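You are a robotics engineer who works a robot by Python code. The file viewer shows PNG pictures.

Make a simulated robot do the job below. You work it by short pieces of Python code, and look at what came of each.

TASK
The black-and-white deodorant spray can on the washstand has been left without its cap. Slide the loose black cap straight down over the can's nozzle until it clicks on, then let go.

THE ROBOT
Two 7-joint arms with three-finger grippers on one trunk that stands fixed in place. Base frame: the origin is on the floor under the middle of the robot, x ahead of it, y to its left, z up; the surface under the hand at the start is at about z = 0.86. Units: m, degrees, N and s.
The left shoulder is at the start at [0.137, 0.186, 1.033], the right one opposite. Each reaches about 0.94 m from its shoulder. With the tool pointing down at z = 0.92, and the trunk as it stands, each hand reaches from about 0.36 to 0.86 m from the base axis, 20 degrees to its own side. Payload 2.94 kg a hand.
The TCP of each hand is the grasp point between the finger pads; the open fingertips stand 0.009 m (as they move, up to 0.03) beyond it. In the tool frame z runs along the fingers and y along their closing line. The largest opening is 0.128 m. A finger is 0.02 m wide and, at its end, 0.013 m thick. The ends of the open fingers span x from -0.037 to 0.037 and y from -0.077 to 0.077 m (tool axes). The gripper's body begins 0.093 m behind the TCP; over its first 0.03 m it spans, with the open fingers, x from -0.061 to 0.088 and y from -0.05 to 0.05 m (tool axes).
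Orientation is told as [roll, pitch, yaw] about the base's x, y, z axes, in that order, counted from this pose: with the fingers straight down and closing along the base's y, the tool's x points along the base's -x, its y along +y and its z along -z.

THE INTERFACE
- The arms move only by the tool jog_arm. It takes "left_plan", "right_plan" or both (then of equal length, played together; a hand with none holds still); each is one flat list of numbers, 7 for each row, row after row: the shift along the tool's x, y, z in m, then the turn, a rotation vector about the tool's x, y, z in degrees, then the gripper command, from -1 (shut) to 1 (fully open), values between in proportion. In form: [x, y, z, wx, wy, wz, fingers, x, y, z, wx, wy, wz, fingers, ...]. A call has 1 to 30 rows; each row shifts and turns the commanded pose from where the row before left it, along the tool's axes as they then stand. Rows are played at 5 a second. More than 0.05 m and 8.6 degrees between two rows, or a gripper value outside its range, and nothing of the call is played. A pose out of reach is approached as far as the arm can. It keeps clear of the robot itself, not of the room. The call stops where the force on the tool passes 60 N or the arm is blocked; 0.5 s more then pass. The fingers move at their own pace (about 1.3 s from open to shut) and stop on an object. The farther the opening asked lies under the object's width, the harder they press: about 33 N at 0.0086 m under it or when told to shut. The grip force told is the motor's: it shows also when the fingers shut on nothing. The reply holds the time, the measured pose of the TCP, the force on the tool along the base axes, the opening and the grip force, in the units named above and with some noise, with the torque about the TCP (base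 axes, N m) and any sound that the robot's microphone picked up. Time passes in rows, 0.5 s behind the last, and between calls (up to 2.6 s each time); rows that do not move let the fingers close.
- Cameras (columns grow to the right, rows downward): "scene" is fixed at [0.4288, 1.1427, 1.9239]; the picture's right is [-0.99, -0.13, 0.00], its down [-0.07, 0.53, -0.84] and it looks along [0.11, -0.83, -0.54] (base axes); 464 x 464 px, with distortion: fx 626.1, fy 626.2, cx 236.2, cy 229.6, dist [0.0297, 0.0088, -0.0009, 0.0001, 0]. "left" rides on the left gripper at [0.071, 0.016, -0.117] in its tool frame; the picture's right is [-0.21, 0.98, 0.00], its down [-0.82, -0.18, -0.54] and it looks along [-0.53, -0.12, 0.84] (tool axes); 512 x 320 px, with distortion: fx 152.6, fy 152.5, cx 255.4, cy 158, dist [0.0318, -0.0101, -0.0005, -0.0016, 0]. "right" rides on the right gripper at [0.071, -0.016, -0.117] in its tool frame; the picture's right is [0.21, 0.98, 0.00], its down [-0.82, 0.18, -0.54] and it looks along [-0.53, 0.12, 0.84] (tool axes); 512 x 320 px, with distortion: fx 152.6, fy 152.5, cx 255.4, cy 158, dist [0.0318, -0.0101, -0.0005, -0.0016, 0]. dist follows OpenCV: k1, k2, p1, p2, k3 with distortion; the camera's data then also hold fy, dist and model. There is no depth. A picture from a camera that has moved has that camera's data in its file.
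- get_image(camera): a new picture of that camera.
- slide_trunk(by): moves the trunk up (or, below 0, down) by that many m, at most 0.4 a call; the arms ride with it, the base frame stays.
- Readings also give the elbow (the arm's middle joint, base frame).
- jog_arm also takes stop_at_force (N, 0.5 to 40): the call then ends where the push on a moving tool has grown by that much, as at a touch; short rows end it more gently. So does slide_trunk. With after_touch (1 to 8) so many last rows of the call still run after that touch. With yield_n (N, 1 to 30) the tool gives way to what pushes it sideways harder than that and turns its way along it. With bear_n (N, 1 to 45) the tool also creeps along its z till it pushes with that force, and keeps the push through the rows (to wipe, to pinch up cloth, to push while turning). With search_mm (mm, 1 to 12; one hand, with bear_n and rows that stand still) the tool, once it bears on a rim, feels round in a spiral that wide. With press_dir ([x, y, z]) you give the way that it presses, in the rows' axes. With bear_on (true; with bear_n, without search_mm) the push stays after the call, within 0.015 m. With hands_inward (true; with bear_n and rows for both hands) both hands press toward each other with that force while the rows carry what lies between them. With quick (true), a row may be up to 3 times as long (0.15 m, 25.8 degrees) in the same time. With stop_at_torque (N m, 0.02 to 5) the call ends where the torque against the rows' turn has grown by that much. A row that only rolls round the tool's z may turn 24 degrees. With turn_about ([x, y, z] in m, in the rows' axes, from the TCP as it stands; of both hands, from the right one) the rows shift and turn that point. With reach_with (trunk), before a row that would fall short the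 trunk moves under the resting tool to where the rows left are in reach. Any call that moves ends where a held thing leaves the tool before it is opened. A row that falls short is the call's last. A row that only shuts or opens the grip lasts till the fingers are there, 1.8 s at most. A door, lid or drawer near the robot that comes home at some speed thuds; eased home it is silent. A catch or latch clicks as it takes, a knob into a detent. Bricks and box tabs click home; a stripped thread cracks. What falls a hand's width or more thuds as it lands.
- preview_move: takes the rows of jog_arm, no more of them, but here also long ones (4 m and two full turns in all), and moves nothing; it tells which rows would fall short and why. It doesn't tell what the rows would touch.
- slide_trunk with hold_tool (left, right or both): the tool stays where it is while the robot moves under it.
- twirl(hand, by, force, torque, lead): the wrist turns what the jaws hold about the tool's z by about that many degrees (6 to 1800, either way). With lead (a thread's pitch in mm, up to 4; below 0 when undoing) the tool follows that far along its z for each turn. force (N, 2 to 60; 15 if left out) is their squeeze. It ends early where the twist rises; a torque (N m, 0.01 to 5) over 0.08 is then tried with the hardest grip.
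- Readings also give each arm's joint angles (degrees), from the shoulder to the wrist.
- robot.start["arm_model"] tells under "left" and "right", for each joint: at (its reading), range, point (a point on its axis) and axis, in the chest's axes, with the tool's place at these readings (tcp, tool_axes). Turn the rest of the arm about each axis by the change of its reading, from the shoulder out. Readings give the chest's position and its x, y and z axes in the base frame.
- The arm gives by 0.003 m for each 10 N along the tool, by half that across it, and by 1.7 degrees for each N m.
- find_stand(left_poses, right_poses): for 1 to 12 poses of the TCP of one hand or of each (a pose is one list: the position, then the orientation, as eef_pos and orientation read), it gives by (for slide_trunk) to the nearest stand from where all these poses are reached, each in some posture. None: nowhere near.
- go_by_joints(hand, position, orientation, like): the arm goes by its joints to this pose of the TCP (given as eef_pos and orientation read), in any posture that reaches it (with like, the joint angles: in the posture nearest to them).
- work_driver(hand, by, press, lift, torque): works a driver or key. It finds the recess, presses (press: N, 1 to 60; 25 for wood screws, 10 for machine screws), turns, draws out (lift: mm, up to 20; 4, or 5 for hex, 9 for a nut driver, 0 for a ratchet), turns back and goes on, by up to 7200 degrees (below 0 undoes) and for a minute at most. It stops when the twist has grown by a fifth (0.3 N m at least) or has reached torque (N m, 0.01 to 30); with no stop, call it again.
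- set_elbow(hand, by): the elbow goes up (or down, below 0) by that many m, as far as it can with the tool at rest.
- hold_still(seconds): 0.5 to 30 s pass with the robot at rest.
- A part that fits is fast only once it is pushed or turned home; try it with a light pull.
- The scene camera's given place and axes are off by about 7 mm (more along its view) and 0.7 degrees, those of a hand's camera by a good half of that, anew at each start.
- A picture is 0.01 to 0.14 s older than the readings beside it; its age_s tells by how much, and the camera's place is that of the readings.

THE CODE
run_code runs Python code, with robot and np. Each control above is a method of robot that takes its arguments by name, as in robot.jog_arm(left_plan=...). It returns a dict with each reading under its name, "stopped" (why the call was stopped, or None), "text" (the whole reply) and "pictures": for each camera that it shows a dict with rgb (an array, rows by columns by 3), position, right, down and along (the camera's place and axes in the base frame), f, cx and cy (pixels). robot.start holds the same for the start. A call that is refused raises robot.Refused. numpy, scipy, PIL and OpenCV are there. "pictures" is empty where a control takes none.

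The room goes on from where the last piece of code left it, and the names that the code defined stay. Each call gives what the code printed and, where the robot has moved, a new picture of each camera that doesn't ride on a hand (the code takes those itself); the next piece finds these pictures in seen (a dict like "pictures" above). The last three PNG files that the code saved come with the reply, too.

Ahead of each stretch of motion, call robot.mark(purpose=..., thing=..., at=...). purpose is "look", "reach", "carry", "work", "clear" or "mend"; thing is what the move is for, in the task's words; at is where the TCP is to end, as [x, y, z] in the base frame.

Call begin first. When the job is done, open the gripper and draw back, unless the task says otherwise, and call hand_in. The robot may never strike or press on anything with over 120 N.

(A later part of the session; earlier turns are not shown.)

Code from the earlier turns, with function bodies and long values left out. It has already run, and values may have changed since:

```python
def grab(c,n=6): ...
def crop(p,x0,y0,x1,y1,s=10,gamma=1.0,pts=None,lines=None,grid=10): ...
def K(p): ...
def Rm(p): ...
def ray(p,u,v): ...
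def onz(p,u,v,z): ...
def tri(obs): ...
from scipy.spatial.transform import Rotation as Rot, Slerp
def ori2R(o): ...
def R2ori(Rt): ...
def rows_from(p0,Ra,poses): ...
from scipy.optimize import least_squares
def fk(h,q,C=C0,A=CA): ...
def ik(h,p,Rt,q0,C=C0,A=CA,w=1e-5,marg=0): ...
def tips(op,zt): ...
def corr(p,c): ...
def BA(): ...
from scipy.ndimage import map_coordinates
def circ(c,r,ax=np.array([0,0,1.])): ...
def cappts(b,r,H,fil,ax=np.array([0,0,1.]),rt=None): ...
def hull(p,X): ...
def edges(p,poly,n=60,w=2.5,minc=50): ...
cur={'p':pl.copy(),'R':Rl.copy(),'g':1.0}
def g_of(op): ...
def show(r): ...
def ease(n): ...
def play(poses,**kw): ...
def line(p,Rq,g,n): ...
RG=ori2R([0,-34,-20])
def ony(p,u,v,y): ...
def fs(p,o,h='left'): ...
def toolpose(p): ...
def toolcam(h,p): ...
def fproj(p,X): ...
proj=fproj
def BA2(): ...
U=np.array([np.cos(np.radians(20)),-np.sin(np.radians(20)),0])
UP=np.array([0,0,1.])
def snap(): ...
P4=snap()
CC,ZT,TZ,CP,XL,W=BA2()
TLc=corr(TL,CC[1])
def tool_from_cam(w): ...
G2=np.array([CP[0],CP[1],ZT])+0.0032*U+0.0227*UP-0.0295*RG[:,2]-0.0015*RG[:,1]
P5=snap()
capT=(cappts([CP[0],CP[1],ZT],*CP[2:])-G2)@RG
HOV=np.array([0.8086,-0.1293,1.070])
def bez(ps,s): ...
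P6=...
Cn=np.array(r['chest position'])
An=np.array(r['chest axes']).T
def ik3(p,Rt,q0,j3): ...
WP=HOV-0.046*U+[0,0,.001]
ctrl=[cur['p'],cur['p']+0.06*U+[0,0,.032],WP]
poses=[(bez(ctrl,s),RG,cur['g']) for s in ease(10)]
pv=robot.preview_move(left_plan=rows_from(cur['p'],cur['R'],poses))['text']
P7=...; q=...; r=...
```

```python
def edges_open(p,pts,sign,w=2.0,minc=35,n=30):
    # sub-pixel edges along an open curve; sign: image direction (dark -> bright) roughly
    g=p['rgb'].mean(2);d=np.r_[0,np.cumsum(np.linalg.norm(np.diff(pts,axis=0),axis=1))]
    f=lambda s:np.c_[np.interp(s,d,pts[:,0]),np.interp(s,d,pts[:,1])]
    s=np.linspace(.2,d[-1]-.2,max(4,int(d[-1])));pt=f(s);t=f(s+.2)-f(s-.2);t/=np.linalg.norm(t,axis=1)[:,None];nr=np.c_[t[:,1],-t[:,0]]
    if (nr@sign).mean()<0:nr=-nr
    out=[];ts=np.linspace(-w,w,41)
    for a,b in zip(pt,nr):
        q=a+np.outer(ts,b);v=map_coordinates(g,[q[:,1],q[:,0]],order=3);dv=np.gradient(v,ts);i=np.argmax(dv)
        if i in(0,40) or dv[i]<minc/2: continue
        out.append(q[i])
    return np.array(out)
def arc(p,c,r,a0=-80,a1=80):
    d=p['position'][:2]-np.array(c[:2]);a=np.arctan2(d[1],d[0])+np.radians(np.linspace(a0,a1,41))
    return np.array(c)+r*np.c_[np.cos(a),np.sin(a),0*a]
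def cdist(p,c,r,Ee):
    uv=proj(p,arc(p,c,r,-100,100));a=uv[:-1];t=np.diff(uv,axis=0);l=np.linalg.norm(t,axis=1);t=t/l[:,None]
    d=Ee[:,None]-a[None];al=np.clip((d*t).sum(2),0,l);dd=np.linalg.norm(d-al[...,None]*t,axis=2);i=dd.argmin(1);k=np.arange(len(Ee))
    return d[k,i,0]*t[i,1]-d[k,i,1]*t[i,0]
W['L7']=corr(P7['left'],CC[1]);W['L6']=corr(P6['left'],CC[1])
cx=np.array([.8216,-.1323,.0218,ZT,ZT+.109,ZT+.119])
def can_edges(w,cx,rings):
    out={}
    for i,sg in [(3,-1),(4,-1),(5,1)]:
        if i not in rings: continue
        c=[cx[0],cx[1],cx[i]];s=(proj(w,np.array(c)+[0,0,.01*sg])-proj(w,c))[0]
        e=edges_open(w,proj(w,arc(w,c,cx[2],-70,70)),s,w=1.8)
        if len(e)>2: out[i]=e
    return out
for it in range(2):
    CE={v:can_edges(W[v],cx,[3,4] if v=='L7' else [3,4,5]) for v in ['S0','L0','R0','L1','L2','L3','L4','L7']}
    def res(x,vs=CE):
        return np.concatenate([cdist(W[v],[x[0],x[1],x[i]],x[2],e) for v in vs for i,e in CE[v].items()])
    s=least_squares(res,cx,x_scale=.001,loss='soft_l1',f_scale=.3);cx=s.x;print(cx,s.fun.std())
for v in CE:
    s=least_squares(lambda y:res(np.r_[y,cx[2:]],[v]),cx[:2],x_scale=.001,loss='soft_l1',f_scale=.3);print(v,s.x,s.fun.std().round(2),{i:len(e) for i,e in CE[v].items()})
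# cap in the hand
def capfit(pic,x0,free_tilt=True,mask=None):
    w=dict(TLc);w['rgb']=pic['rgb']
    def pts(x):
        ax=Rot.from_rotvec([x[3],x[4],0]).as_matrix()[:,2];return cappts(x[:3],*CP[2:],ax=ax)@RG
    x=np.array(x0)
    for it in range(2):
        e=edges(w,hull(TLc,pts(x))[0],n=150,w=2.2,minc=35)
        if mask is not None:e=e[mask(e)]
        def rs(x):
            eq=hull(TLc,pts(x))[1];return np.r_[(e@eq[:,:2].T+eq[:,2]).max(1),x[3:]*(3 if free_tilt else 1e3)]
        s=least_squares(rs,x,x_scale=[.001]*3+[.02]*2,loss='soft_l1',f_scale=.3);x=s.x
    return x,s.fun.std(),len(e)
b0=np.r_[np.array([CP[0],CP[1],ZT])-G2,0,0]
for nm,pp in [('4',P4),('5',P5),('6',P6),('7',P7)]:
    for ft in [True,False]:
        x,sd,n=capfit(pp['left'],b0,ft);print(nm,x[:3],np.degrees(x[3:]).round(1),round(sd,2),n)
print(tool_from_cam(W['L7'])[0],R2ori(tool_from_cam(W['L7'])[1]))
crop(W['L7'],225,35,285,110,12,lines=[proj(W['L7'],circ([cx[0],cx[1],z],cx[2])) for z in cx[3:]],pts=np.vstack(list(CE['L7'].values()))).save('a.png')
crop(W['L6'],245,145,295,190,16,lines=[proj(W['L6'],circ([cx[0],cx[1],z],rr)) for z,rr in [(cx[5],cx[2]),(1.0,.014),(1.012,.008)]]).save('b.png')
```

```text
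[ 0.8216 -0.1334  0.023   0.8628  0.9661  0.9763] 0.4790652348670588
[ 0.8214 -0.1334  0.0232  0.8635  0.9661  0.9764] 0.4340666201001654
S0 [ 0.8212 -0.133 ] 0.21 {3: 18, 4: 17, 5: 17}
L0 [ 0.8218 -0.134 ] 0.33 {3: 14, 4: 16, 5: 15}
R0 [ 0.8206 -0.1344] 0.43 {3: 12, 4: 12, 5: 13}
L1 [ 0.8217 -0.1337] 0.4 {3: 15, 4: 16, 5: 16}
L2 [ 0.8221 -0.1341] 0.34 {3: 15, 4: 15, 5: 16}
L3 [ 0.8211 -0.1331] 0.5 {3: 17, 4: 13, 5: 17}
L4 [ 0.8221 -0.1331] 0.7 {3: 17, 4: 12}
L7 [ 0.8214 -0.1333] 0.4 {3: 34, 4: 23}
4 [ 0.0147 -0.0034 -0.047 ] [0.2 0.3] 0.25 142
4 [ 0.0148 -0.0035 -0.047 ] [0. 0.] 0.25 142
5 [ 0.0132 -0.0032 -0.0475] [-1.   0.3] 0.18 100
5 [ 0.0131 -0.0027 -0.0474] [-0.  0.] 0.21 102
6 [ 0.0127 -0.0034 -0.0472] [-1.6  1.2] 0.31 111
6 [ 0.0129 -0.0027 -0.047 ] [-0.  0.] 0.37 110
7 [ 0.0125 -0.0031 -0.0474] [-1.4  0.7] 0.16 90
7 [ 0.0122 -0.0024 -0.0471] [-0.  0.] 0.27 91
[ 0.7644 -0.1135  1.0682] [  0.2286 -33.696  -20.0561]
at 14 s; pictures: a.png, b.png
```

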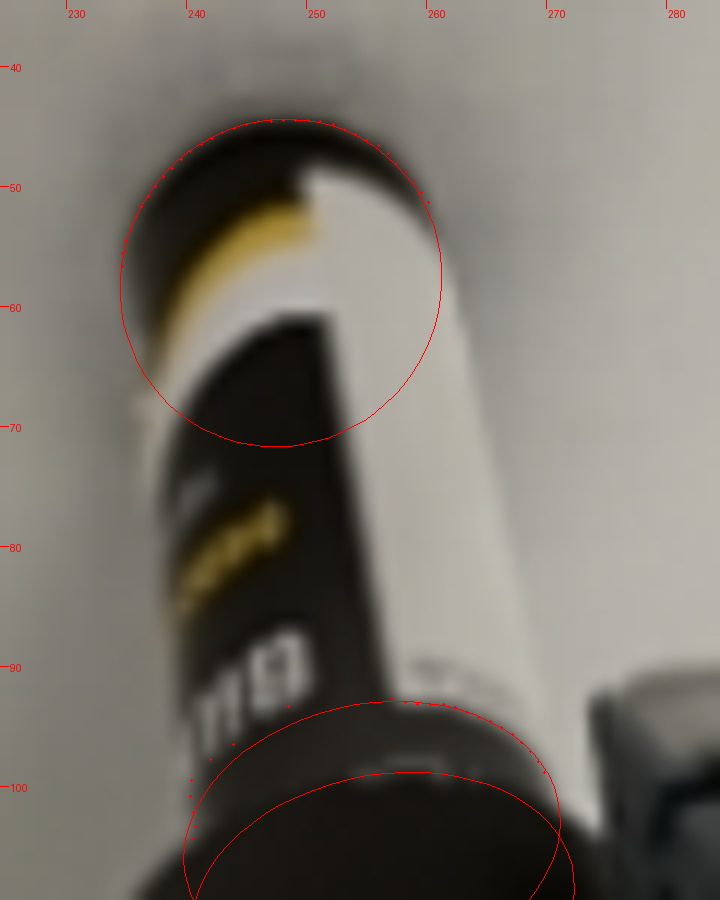

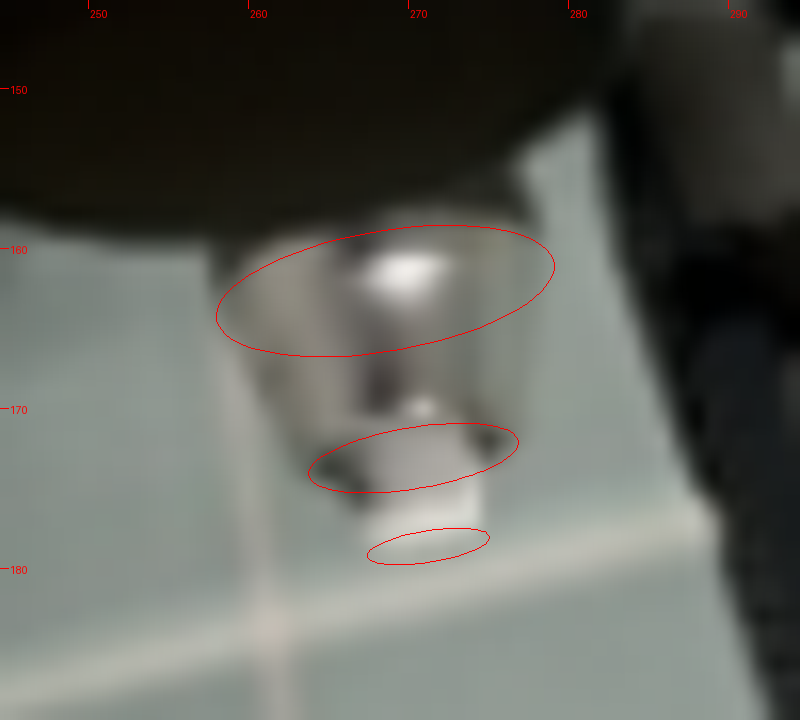

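```python
capB=RG.T@np.array([0.0127,-0.0031,-0.0473])   # cap's rim centre in the tool frame
RP=Rot.from_rotvec(U*np.radians(1.0)).as_matrix()@RG
CAN=np.array([0.821,-0.1332])
def tcp_for(z,Rq=None): return np.r_[CAN,z]-(RP if Rq is None else Rq)@capB
cur['p']=np.array([0.7648,-0.1135,1.0698])
H=tcp_for(1.018);print(H)
poses=[(bez([cur['p'],H+[0,0,.006]-0.008*U,H],s),Slerp([0,1],Rot.from_matrix([RG,RP]))(min(s,1)).as_matrix(),cur['g']) for s in ease(8)]
p2=poses+[(H-UP*0.05*s,RP,cur['g']) for s in np.arange(1,21)/20]
pv=robot.preview_move(left_plan=rows_from(cur['p'],cur['R'],p2))['text'];print(pv)
if pv.startswith('every'):
    robot.mark(purpose='carry',thing='loose black cap',at=[float(v) for v in H])
    r=play(poses)
    P8=snap();r8=r
    crop(P8['left'],200,10,320,170,8,gamma=.7,lines=[hull(TLc,capT)[0]]).save('a.png')
    crop(P8['scene'],115,215,195,320,10,gamma=.7).save('b.png')
    crop(P8['right'],245,175,315,245,12,gamma=.7).save('c.png')
```

```text
[ 0.808  -0.1309  1.0653]
every row is in reach
clock: 16.2
left_eef_pos: [0.809, -0.1316, 1.0658]
left_orientation: [0.9, -33.9, -20.4]
left_ft_force: [-0.7, -0.1, 0.7]
left_torque: [-0.02, 0.0, 0.01]
left_opening: 0.0443
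left_grasp_force: 31.5
left_joint angles: [164.1, 31.3, -113.3, 53.6, -62.3, 62.0, -148.6]
left_elbow: [0.4413, 0.1439, 1.2347]
right_eef_pos: [0.4541, -0.2816, 1.2146]
right_orientation: [0.0, 0.0, 0.1]
right_ft_force: [0.1, 0.1, -0.5]
right_torque: [-0.04, 0.0, 0.01]
right_opening: 0.1281
right_grasp_force: 0.1
right_joint angles: [40.1, 143.3, 30.3, 82.6, 141.8, -115.1, 30.1]
right_elbow: [0.1887, -0.4145, 1.2836]
left joints allow a turn about the tool's z of: [20.0, 0.0]
trunk travel left (down, up): [-0.218, 0.329]
chest position: [0.0921, 0.0002, 1.0169]
chest axes: [[0.7803, 0.0, -0.6255], [0.0, 1.0, 0.0], [0.6255, 0.0, 0.7803]]
stops so far: 3
at 16 s; pictures: scene, a.png, b.png, c.png
```

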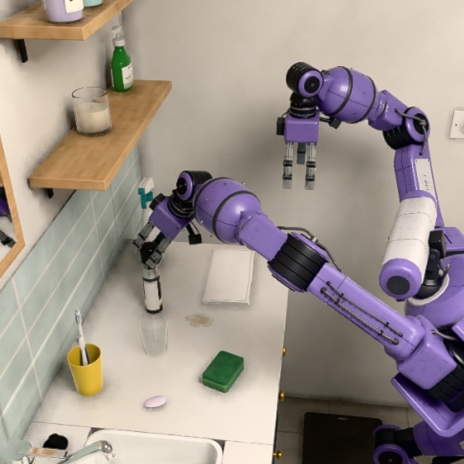

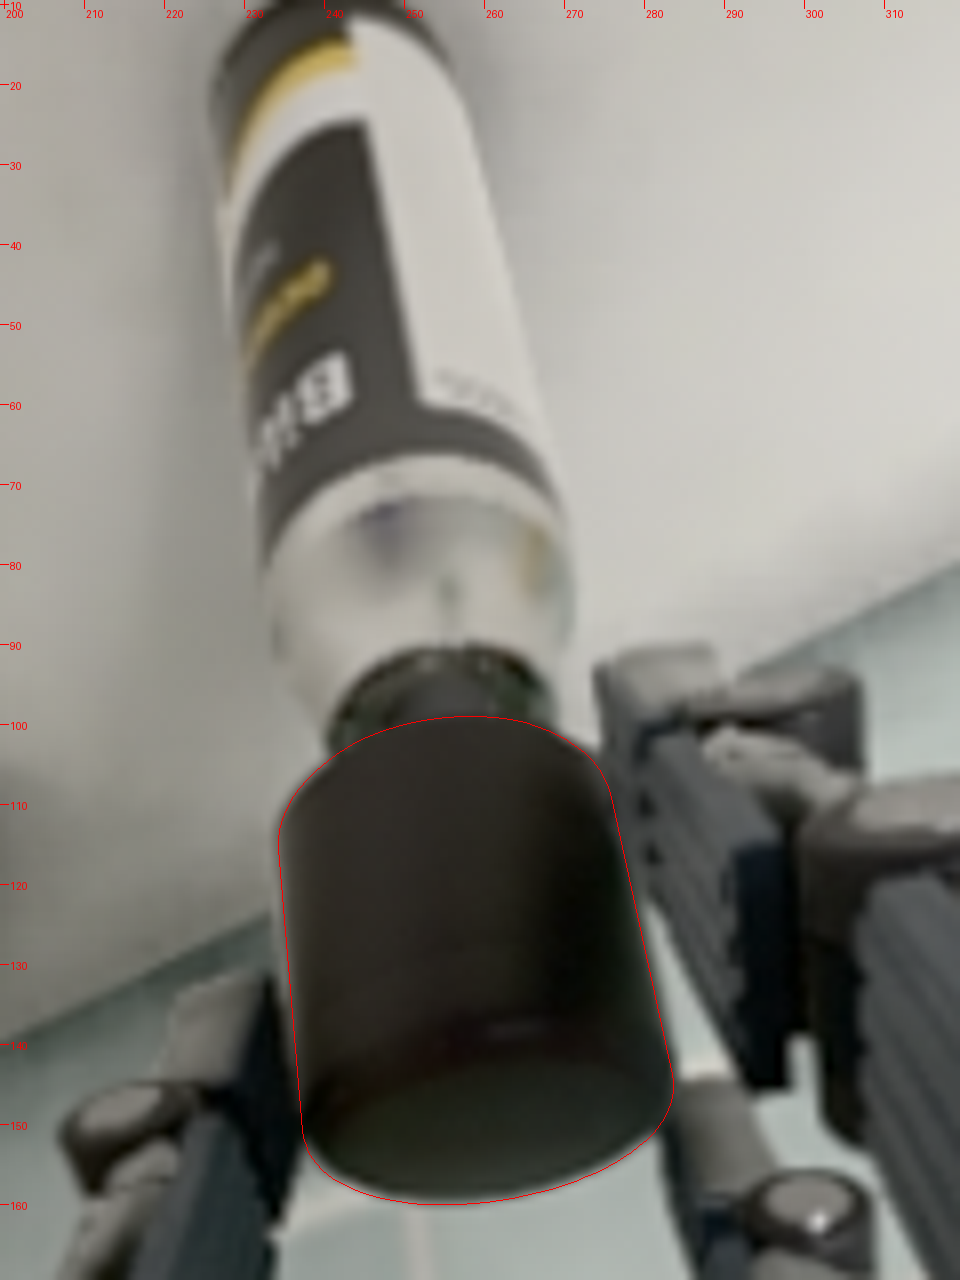

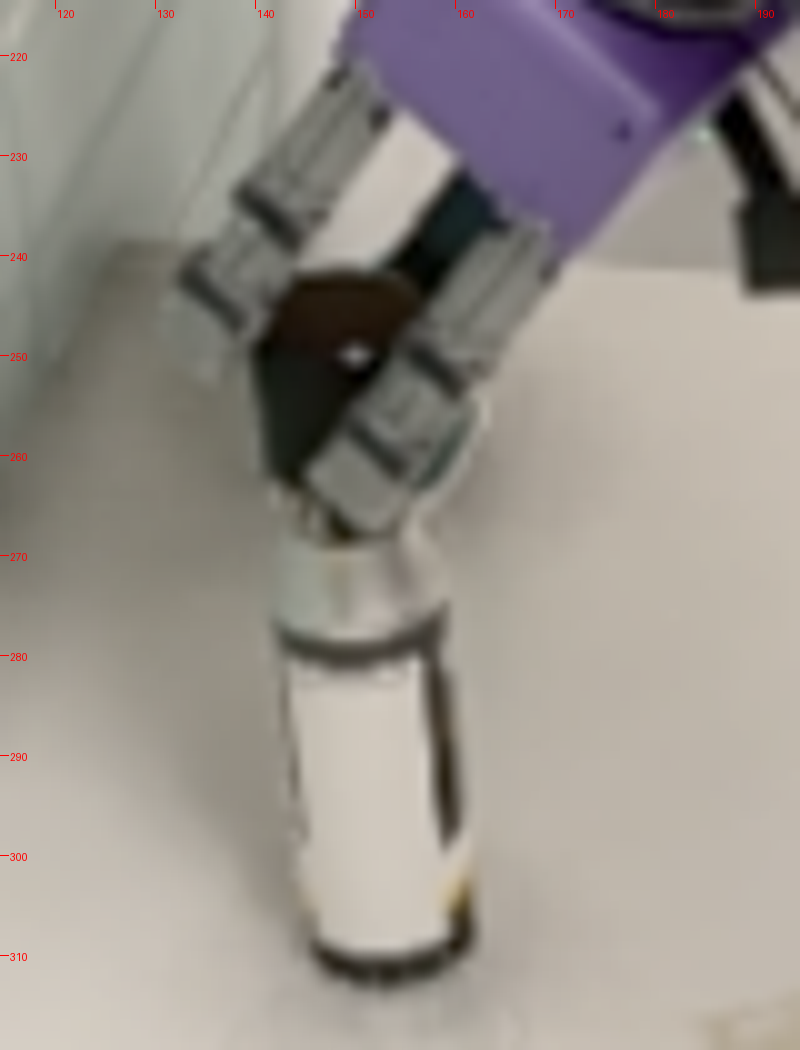

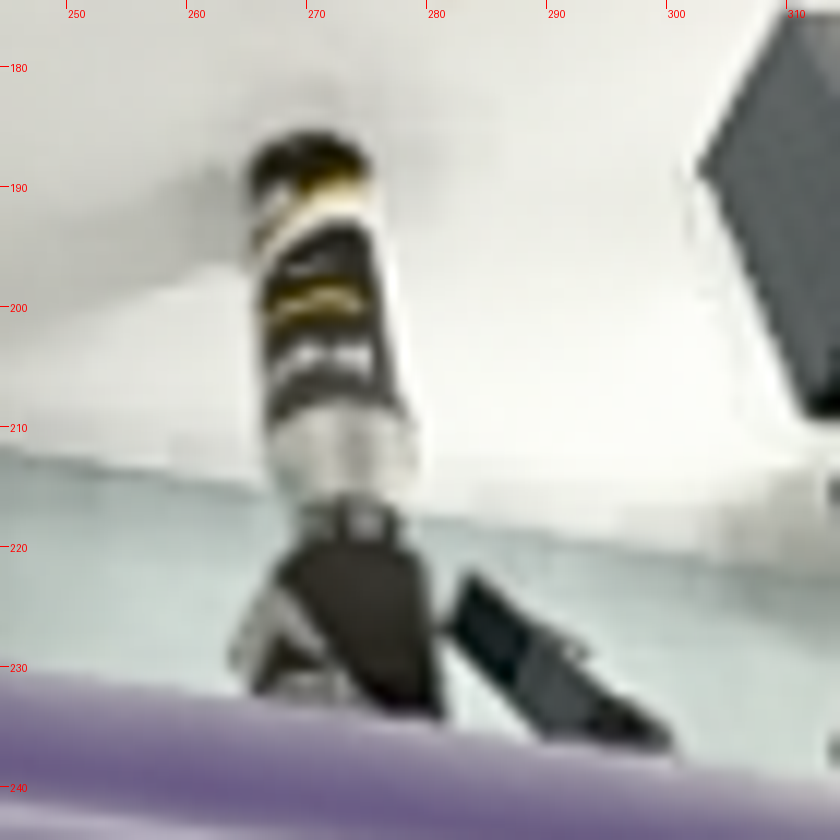

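```python
W['L8']=corr(P8['left'],CC[1]);W['S8']=corr(P8['scene'],CC[0]);W['R8']=dict(W['R0']);W['R8']['rgb']=P8['right']['rgb']
tp,tR=tool_from_cam(W['L8']);print('tool',tp,R2ori(tR))
x,sd,n=capfit(P8['left'],b0,True,mask=lambda e:e[:,1]>103);print(x[:3],np.degrees(x[3:]),sd,n)
capAx=RG.T@Rot.from_rotvec(np.radians([-1.2,.6,0])).as_matrix()[:,2]
cb=tp+tR@capB;print('cap rim',cb,tR@capAx)
CE['L8']=can_edges(W['L8'],cx,[3,4,5])
def res(x,vs):
    return np.concatenate([cdist(W[v],[x[0],x[1],x[i]],x[6] if i==3 else x[2],e) for v in vs for i,e in CE[v].items()])
s=least_squares(lambda x:res(x,CE),np.r_[cx[:6],.022],x_scale=.001,loss='soft_l1',f_scale=.2);cx2=s.x;print(cx2)
for v in CE:
    s=least_squares(lambda y:res(np.r_[y,cx2[2:]],[v]),cx[:2],x_scale=.001,loss='soft_l1',f_scale=.2);print(v,s.x,s.fun.std().round(2))
w=W['L8'];c=[.8214,-.1333,1.0];e=edges_open(w,proj(w,arc(w,c,.014,-85,85)),np.array([0,-1.]),w=2.5)
s=least_squares(lambda y:cdist(w,[y[0],y[1],1.0],y[2],e),[.8214,-.1333,.014],x_scale=.001,loss='soft_l1',f_scale=.2);print('top ring',s.x,s.fun.std())
ln=lambda w:[hull(w,cappts(cb,*CP[2:],ax=tR@capAx))[0]]+[proj(w,circ([cb[0],cb[1],z],rr)) for z,rr in [(cx2[5],.022),(cx2[3],cx2[6]),(1.0,.014)]]
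crop(W['L8'],215,0,295,165,9,lines=ln(W['L8'])).save('a.png')
crop(W['S8'],125,235,175,320,14,lines=ln(W['S8'])).save('b.png')
crop(W['R8'],255,180,295,240,18,lines=ln(W['R8'])).save('c.png')
```

```text
tool [ 0.8081 -0.1312  1.0664] [  0.8752 -33.9014 -20.4466]
[ 0.0129 -0.003  -0.0474] [-1.1413 -0.283 ] 0.17723245071965613 81
cap rim [ 0.8209 -0.1337  1.0191] [0.0077 0.0085 0.9999]
[ 0.8223 -0.1333  0.0233  0.8631  0.966   0.9765  0.0232]
S0 [ 0.8214 -0.1333] 0.22
L0 [ 0.822  -0.1343] 0.34
R0 [ 0.821  -0.1343] 0.43
L1 [ 0.822 -0.134] 0.39
L2 [ 0.8224 -0.1344] 0.35
L3 [ 0.822  -0.1334] 0.5
L4 [ 0.8236 -0.1337] 0.7
L7 [ 0.8217 -0.1334] 0.4
L8 [ 0.8229 -0.133 ] 0.59
top ring [ 0.8238 -0.1327  0.0163] 0.22514610336163157
at 16 s; pictures: a.png, b.png, c.png
```

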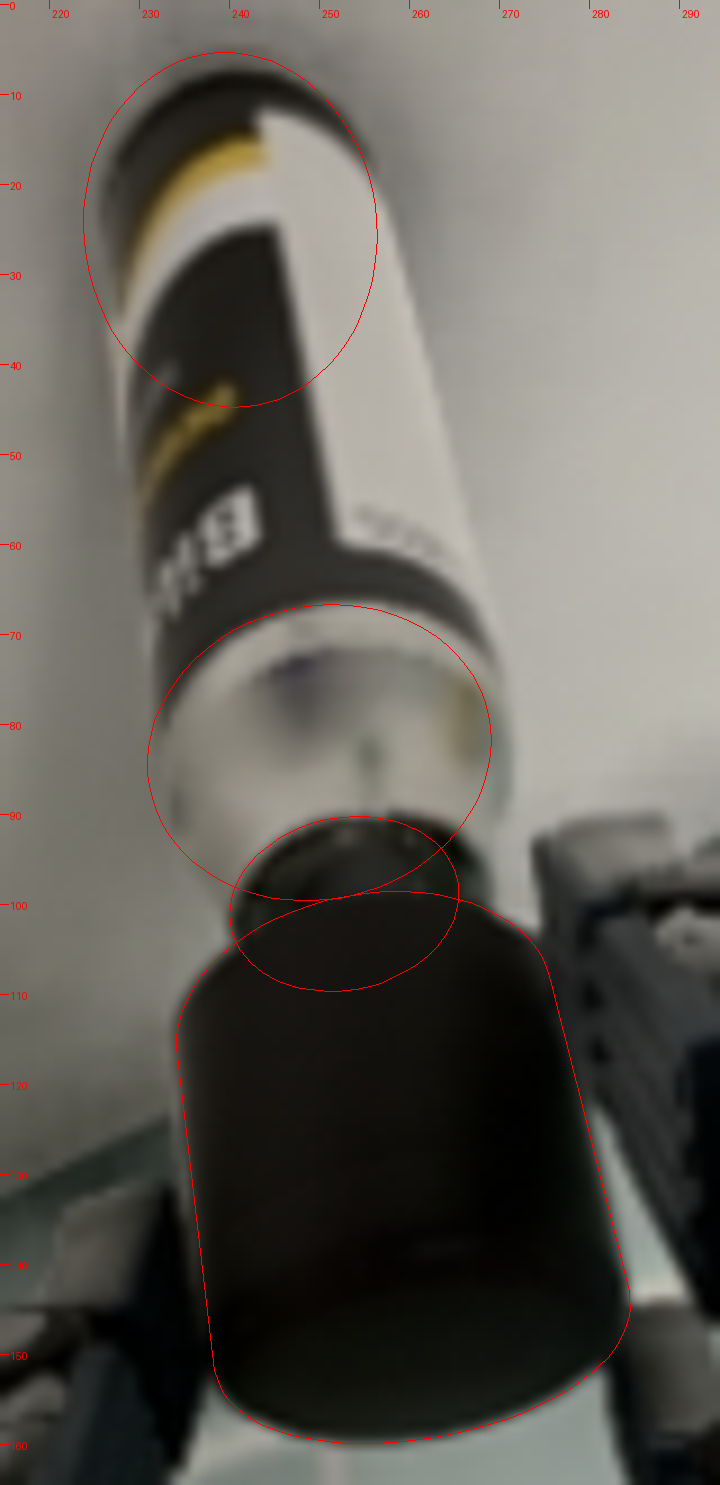

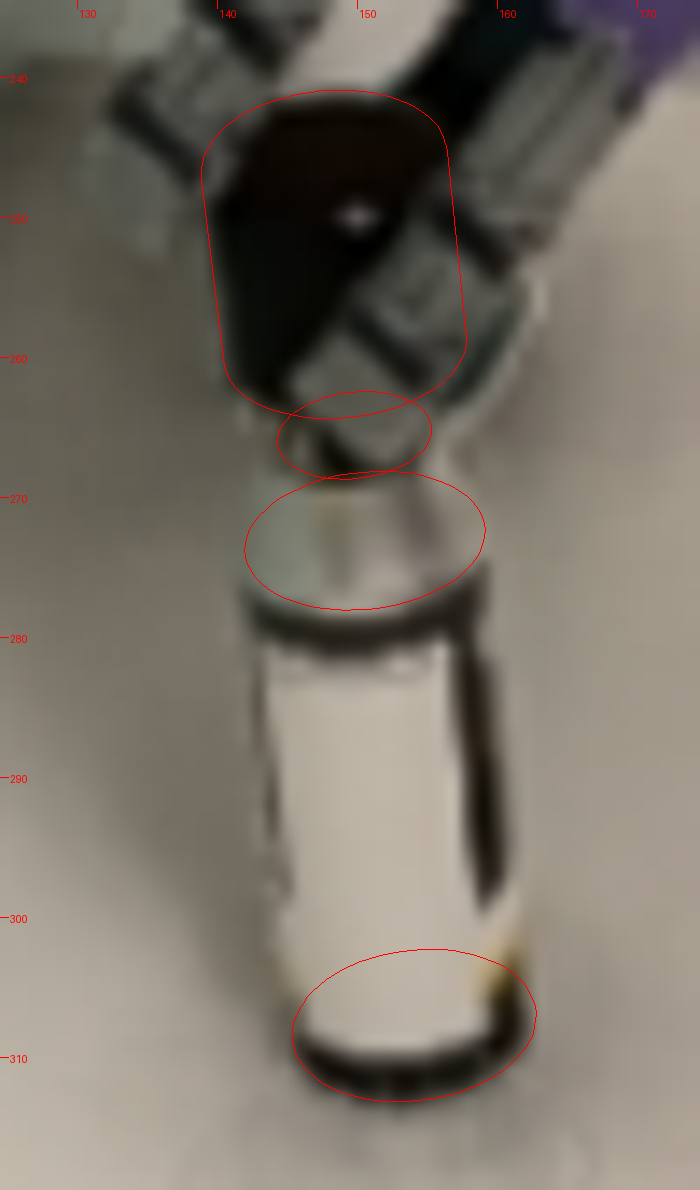

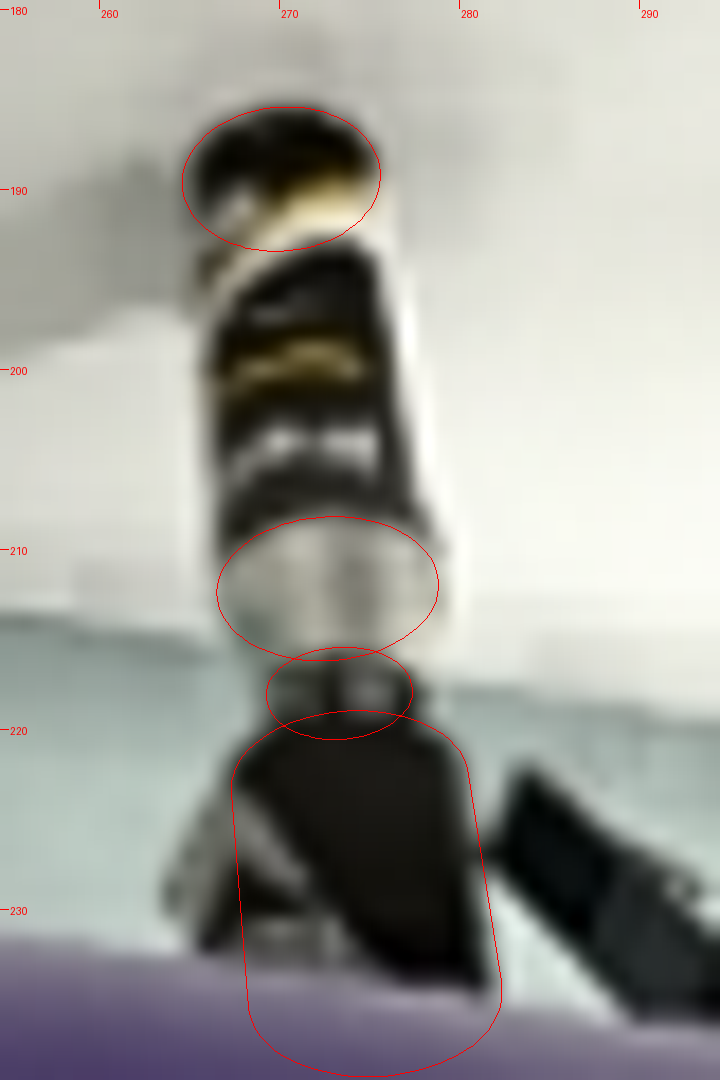

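```python
dxy=np.array([0.0008,0.0011,0])
steps=np.cumsum([.002,.004,.005,.005,.005,.004,.004,.003,.002,.002,.0015,.0015]+[.001]*9)
p0_=cur['p'].copy()
poses=[(p0_+dxy*min(1,(i+1)/2)-UP*d,RP,cur['g']) for i,d in enumerate(steps)]
print(robot.preview_move(left_plan=rows_from(cur['p'],cur['R'],poses))['text'])
robot.mark(purpose='work',thing="black cap onto the can's nozzle",at=[float(v) for v in p0_+dxy-UP*0.043])
r=play(poses,stop_at_force=4)
P9=snap();r9=r
def views(Pn):
    crop(Pn['left'],200,10,320,170,8,gamma=.7,lines=[hull(TLc,capT)[0]]).save('a.png')
    crop(Pn['scene'],115,225,195,325,10,gamma=.7,lines=[proj(W['S0'],arc(W['S0'],[.8214,-.1333,.8631],.0232))]).save('b.png')
    crop(Pn['right'],245,175,305,245,13,gamma=.7).save('c.png')
views(P9)
```

```text
every row is in reach
clock: 19.4
left_eef_pos: [0.8103, -0.1291, 1.0281]
left_orientation: [0.8, -33.9, -20.4]
left_ft_force: [-0.1, -0.4, 1.6]
left_torque: [0.0, -0.02, -0.02]
left_opening: 0.0443
left_grasp_force: 31.6
left_joint angles: [162.0, 32.9, -113.1, 58.9, -66.2, 58.4, -144.6]
left_elbow: [0.4476, 0.1555, 1.2231]
right_eef_pos: [0.4538, -0.2814, 1.2149]
right_orientation: [0.0, 0.0, 0.1]
right_ft_force: [0.1, 0.3, -0.3]
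right_torque: [-0.01, 0.01, -0.01]
right_opening: 0.1281
right_grasp_force: 0.1
right_joint angles: [40.1, 143.3, 30.3, 82.6, 141.8, -115.1, 30.1]
right_elbow: [0.1887, -0.4145, 1.2836]
left joints allow a turn about the tool's z of: [20.0, -60.0]
trunk travel left (down, up): [-0.218, 0.329]
chest position: [0.0918, 0.0002, 1.0171]
chest axes: [[0.7805, 0.0, -0.6251], [0.0, 1.0, 0.0], [0.6251, 0.0, 0.7805]]
stops so far: 3
stopped in row 14 (left hand): the force on the tool changed by as much as was asked; the commanded pose now lies on the row's line, as far along as the tool got
at 19 s; pictures: scene, a.png, b.png, c.png
```

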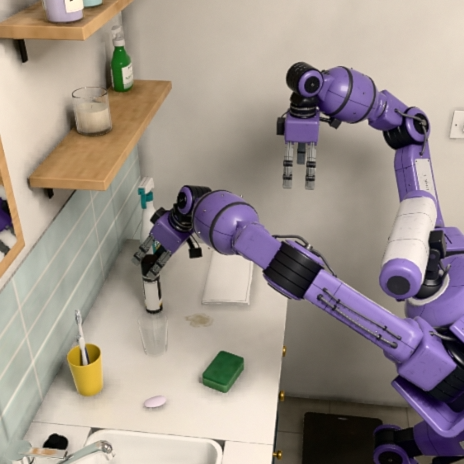

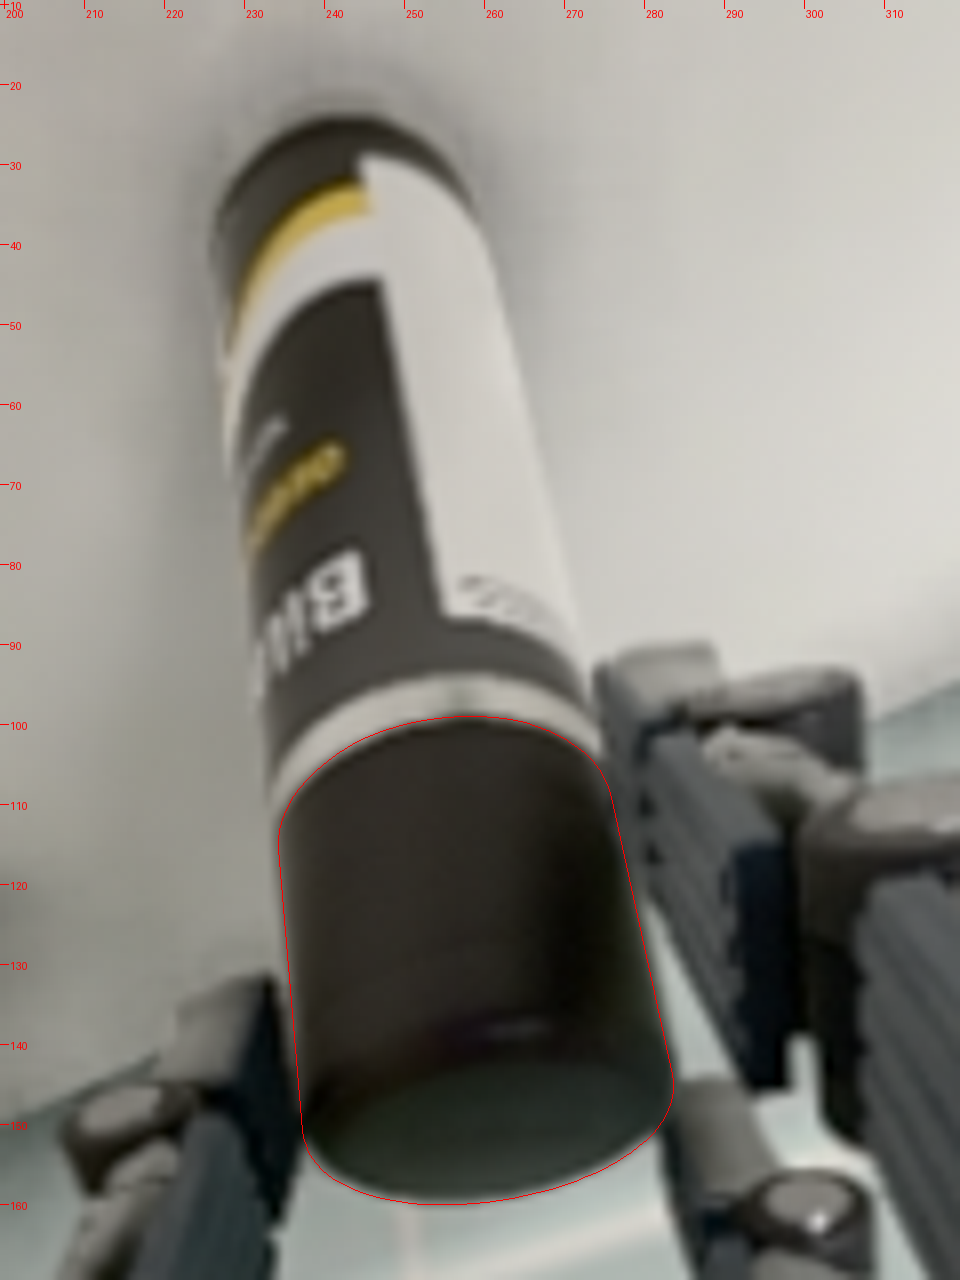

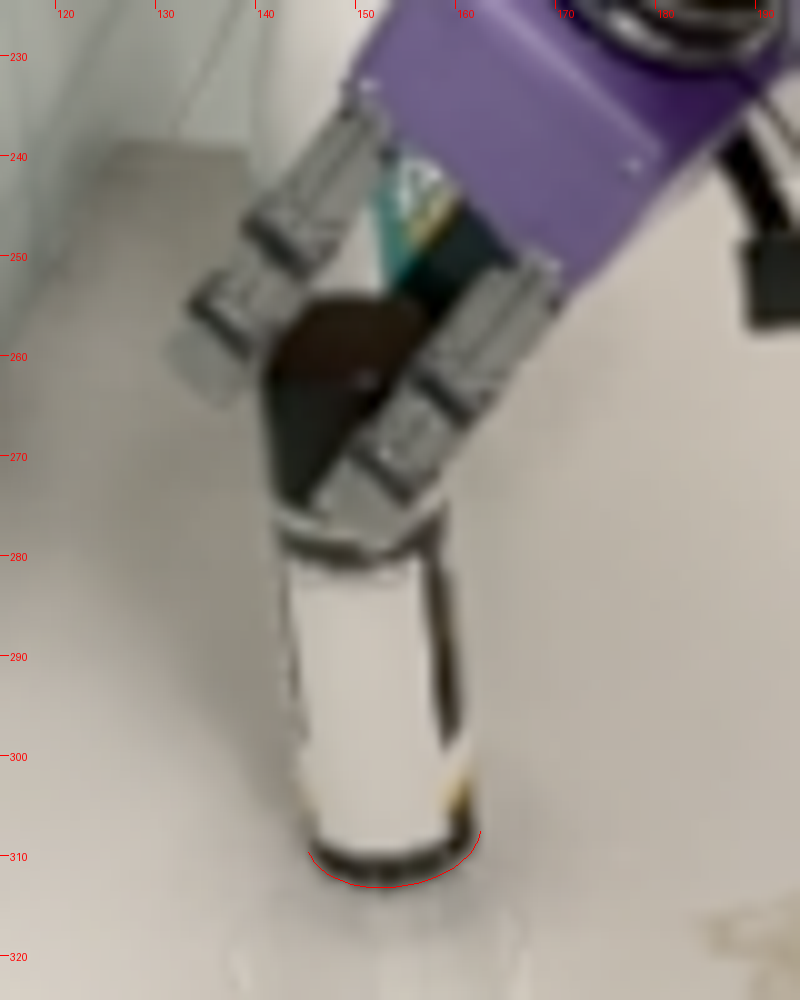

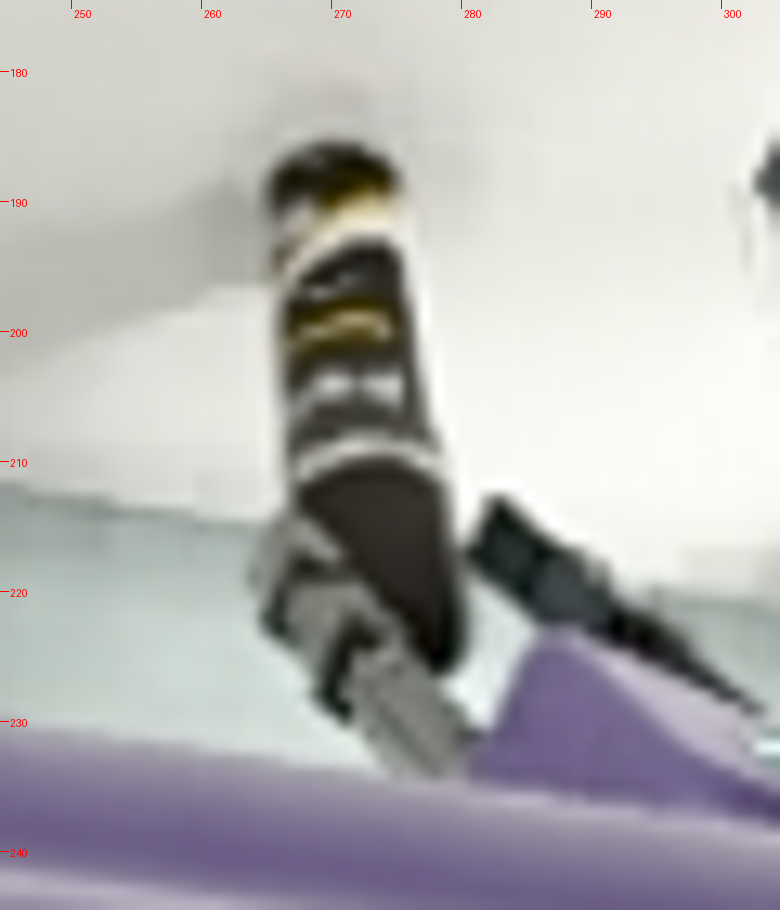

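```python
cur['R']=RP.copy();p0_=cur['p'].copy();touch=p0_.copy()
poses=[(p0_+(-UP+0.12*U)*d,RP,cur['g']) for d in np.arange(1,13)*.001]
robot.mark(purpose='work',thing='press the black cap on until it clicks',at=[float(v) for v in p0_-UP*0.005])
r=play(poses,stop_at_force=22)
P10=snap();r10=r
views(P10)
```

```text
clock: 22.3
left_eef_pos: [0.8074, -0.1289, 1.0275]
left_orientation: [1.0, -34.3, -20.9]
left_ft_force: [-1.5, -0.2, 16.6]
left_torque: [0.11, 0.09, 0.06]
left_opening: 0.0443
left_grasp_force: 31.1
left_joint angles: [161.6, 33.1, -113.0, 59.3, -66.8, 57.8, -144.5]
left_elbow: [0.4496, 0.1574, 1.2224]
right_eef_pos: [0.451, -0.2812, 1.2151]
right_orientation: [0.1, -0.2, 0.1]
right_ft_force: [-0.5, 0.8, 0.2]
right_torque: [-0.01, 0.0, 0.03]
right_opening: 0.1281
right_grasp_force: 0.0
right_joint angles: [40.0, 143.3, 30.3, 82.7, 141.8, -115.0, 30.2]
right_elbow: [0.1897, -0.4123, 1.285]
left joints allow a turn about the tool's z of: [10.0, -70.0]
trunk travel left (down, up): [-0.218, 0.329]
chest position: [0.0894, 0.0003, 1.0188]
chest axes: [[0.7819, -0.0001, -0.6234], [0.0, 1.0, -0.0002], [0.6234, 0.0001, 0.7819]]
heard: snap
stops so far: 3
at 22 s; pictures: scene, a.png, b.png, c.png
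```

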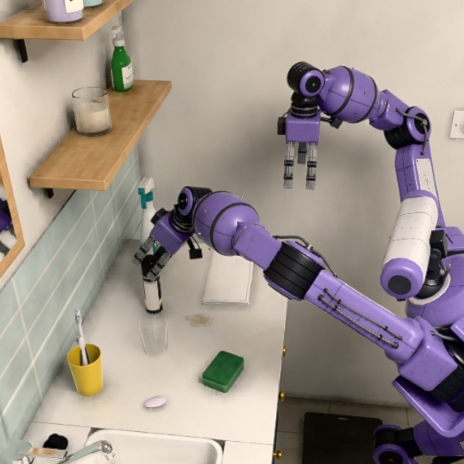

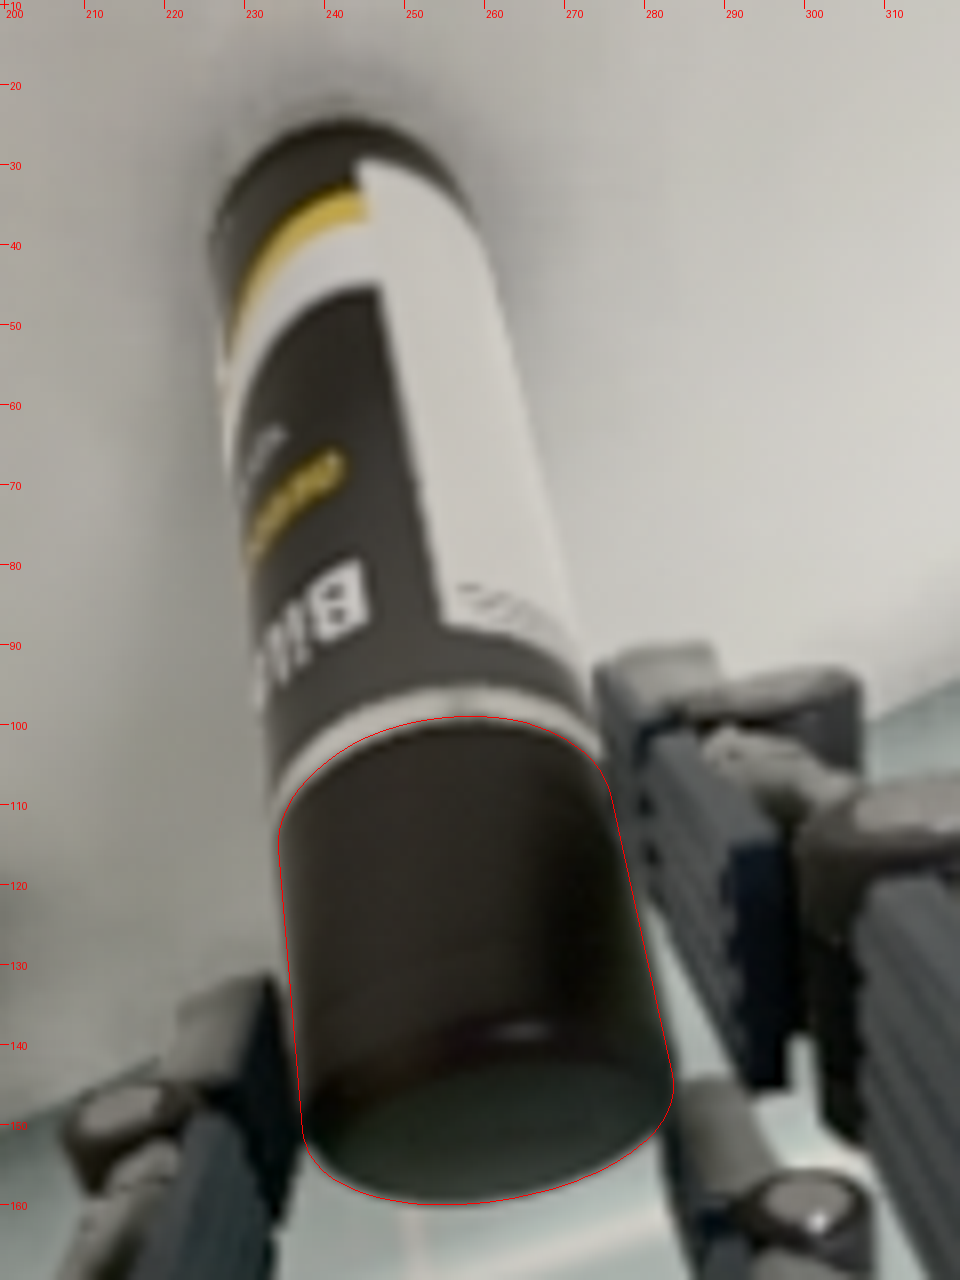

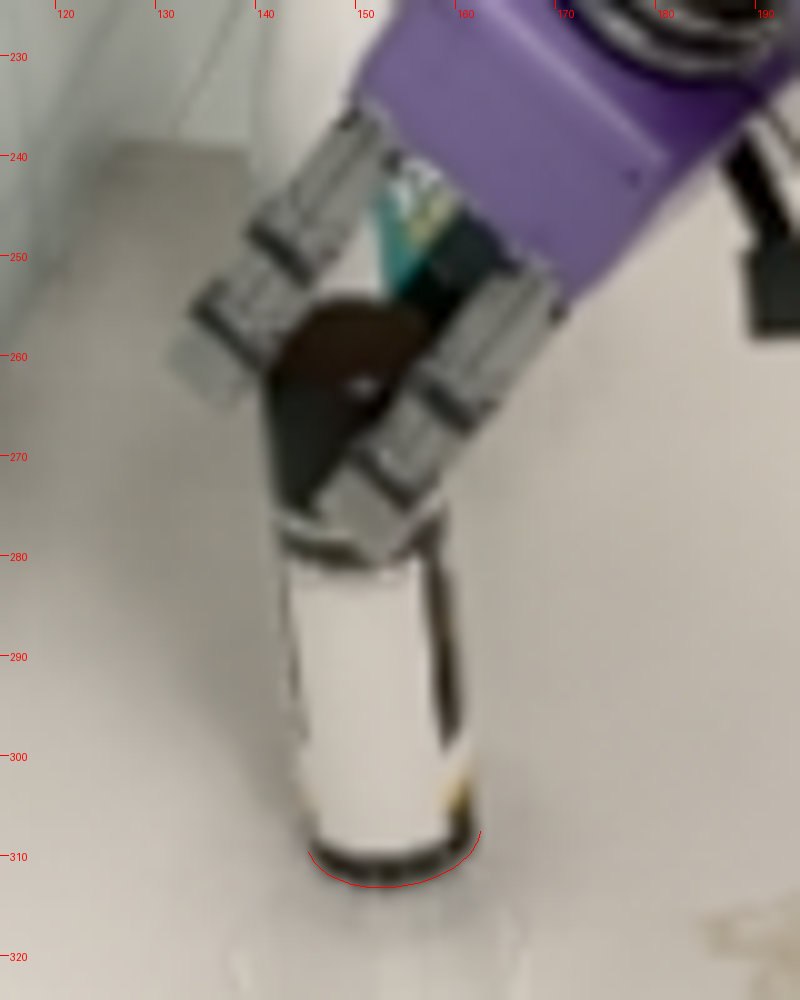

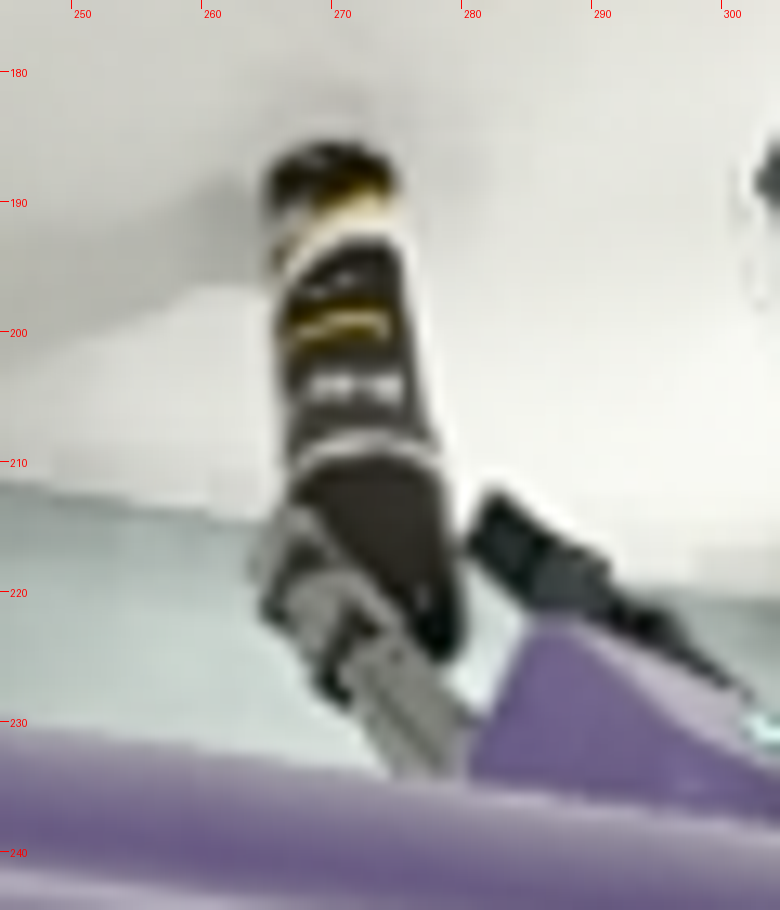

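```python
from PIL import Image
def profile(pic,r_=0.022):
    w=corr(pic,CC[1]);g=w['rgb'].mean(2);zs=np.arange(0.96,0.995,0.0002);out=[]
    for a in [-50,-30,-10,20,40,55]:
        X=np.array([arc(w,[.8222,-.133,z],r_,a,a)[0] for z in zs]);uv=proj(w,X)
        v=map_coordinates(g,[uv[:,1],uv[:,0]],order=3);dv=np.gradient(v)
        i=np.argmax(np.where(zs>.971,dv,0));j=i+np.argmin(dv[i:i+60]);out.append((round(zs[i],4),round((zs[j]-zs[i])*1e3,1)))
    return [(float(a),float(b)) for a,b in out]
for nm,pp in [('bare',P8),('touch',P9),('snap',P10)]: print(nm,profile(pp['left']))
a=crop(P8['left'],222,52,282,107,10);b=crop(P9['left'],222,75,282,130,10);c=crop(P10['left'],222,75,282,130,10)
Image.fromarray(np.hstack([np.array(i) for i in (a,b,c)])).save('a.png')
```

```text
bare [(0.9734, 7.6), (0.975, 7.0), (0.9754, 7.2), (0.9762, 6.8), (0.976, 7.2), (0.9758, 11.8)]
touch [(0.975, 5.8), (0.9762, 5.8), (0.9766, 5.8), (0.9772, 6.4), (0.9778, 6.2), (0.9792, 4.8)]
snap [(0.9744, 4.4), (0.9746, 4.8), (0.975, 4.8), (0.9746, 5.0), (0.9744, 4.8), (0.9736, 4.4)]
at 22 s; pictures: a.png
```

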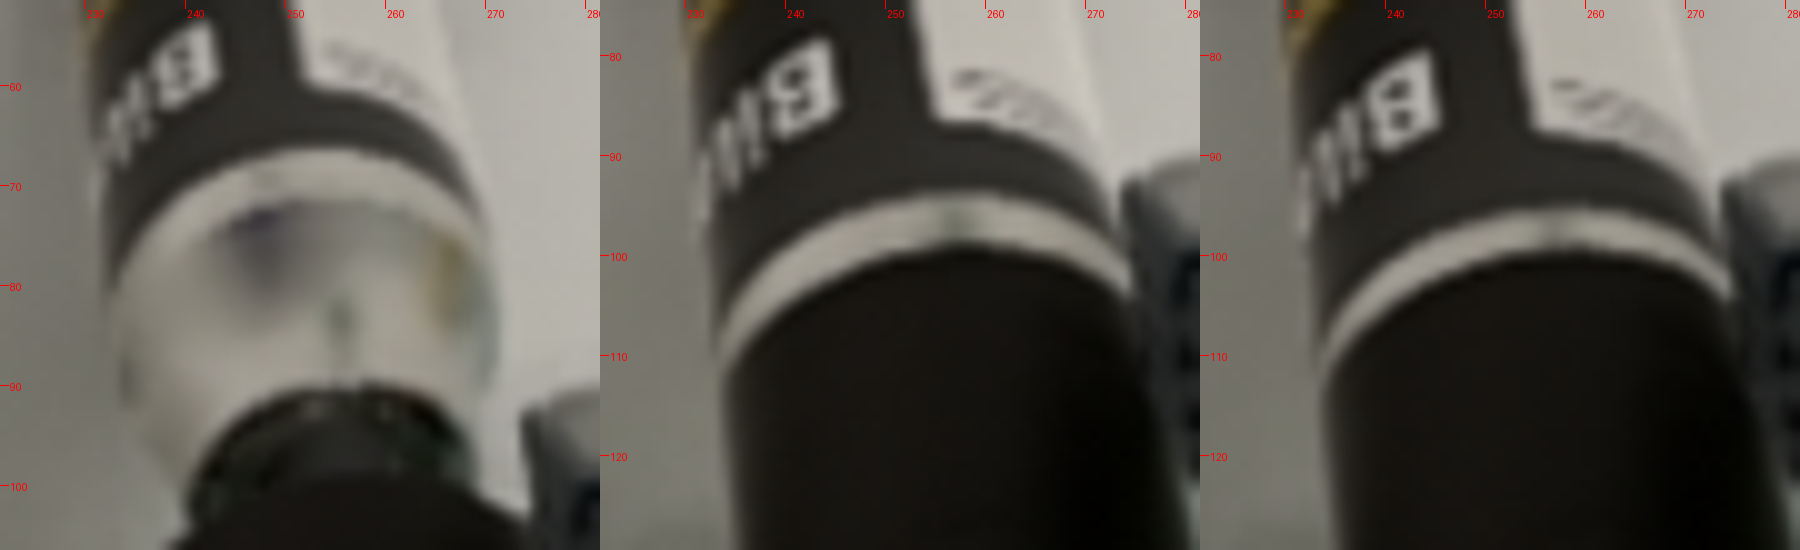

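```python
tgt=touch+UP*0.0022
robot.mark(purpose='work',thing='light pull on the black cap',at=[float(v) for v in tgt])
r=play(line(tgt,RP,cur['g'],6)+[(tgt,RP,cur['g'])]*3)
P11=snap();r11=r
print(profile(P11['left']))
views(P11)
```

```text
clock: 24.1
left_eef_pos: [0.8083, -0.1295, 1.0305]
left_orientation: [1.1, -33.7, -21.0]
left_ft_force: [0.7, -0.2, -1.5]
left_mean force: [-0.2, -0.29, -1.47]
left_torque: [-0.01, 0.01, 0.0]
left_opening: 0.0443
left_grasp_force: 31.4
left_joint angles: [161.3, 33.1, -111.2, 58.5, -67.7, 59.7, -145.0]
left_elbow: [0.451, 0.1569, 1.2203]
right_eef_pos: [0.4538, -0.2832, 1.2143]
right_orientation: [0.1, -0.1, 0.1]
right_ft_force: [-0.1, -0.1, -0.3]
right_mean force: [-0.07, 0.12, -0.43]
right_torque: [-0.05, -0.01, 0.04]
right_opening: 0.1281
right_grasp_force: 0.0
right_joint angles: [40.1, 143.4, 30.4, 82.4, 141.8, -115.2, 30.1]
right_elbow: [0.1887, -0.4124, 1.2879]
left joints allow a turn about the tool's z of: [10.0, -80.0]
trunk travel left (down, up): [-0.218, 0.329]
chest position: [0.0915, 0.0011, 1.0174]
chest axes: [[0.7799, 0.0, -0.6259], [0.0, 1.0, 0.0], [0.6259, 0.0, 0.7799]]
stops so far: 3
[(0.9762, 4.6), (0.9768, 4.8), (0.9772, 5.0), (0.9768, 5.2), (0.9766, 5.0), (0.9758, 4.6)]
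at 24 s; pictures: scene, a.png, b.png, c.png
```

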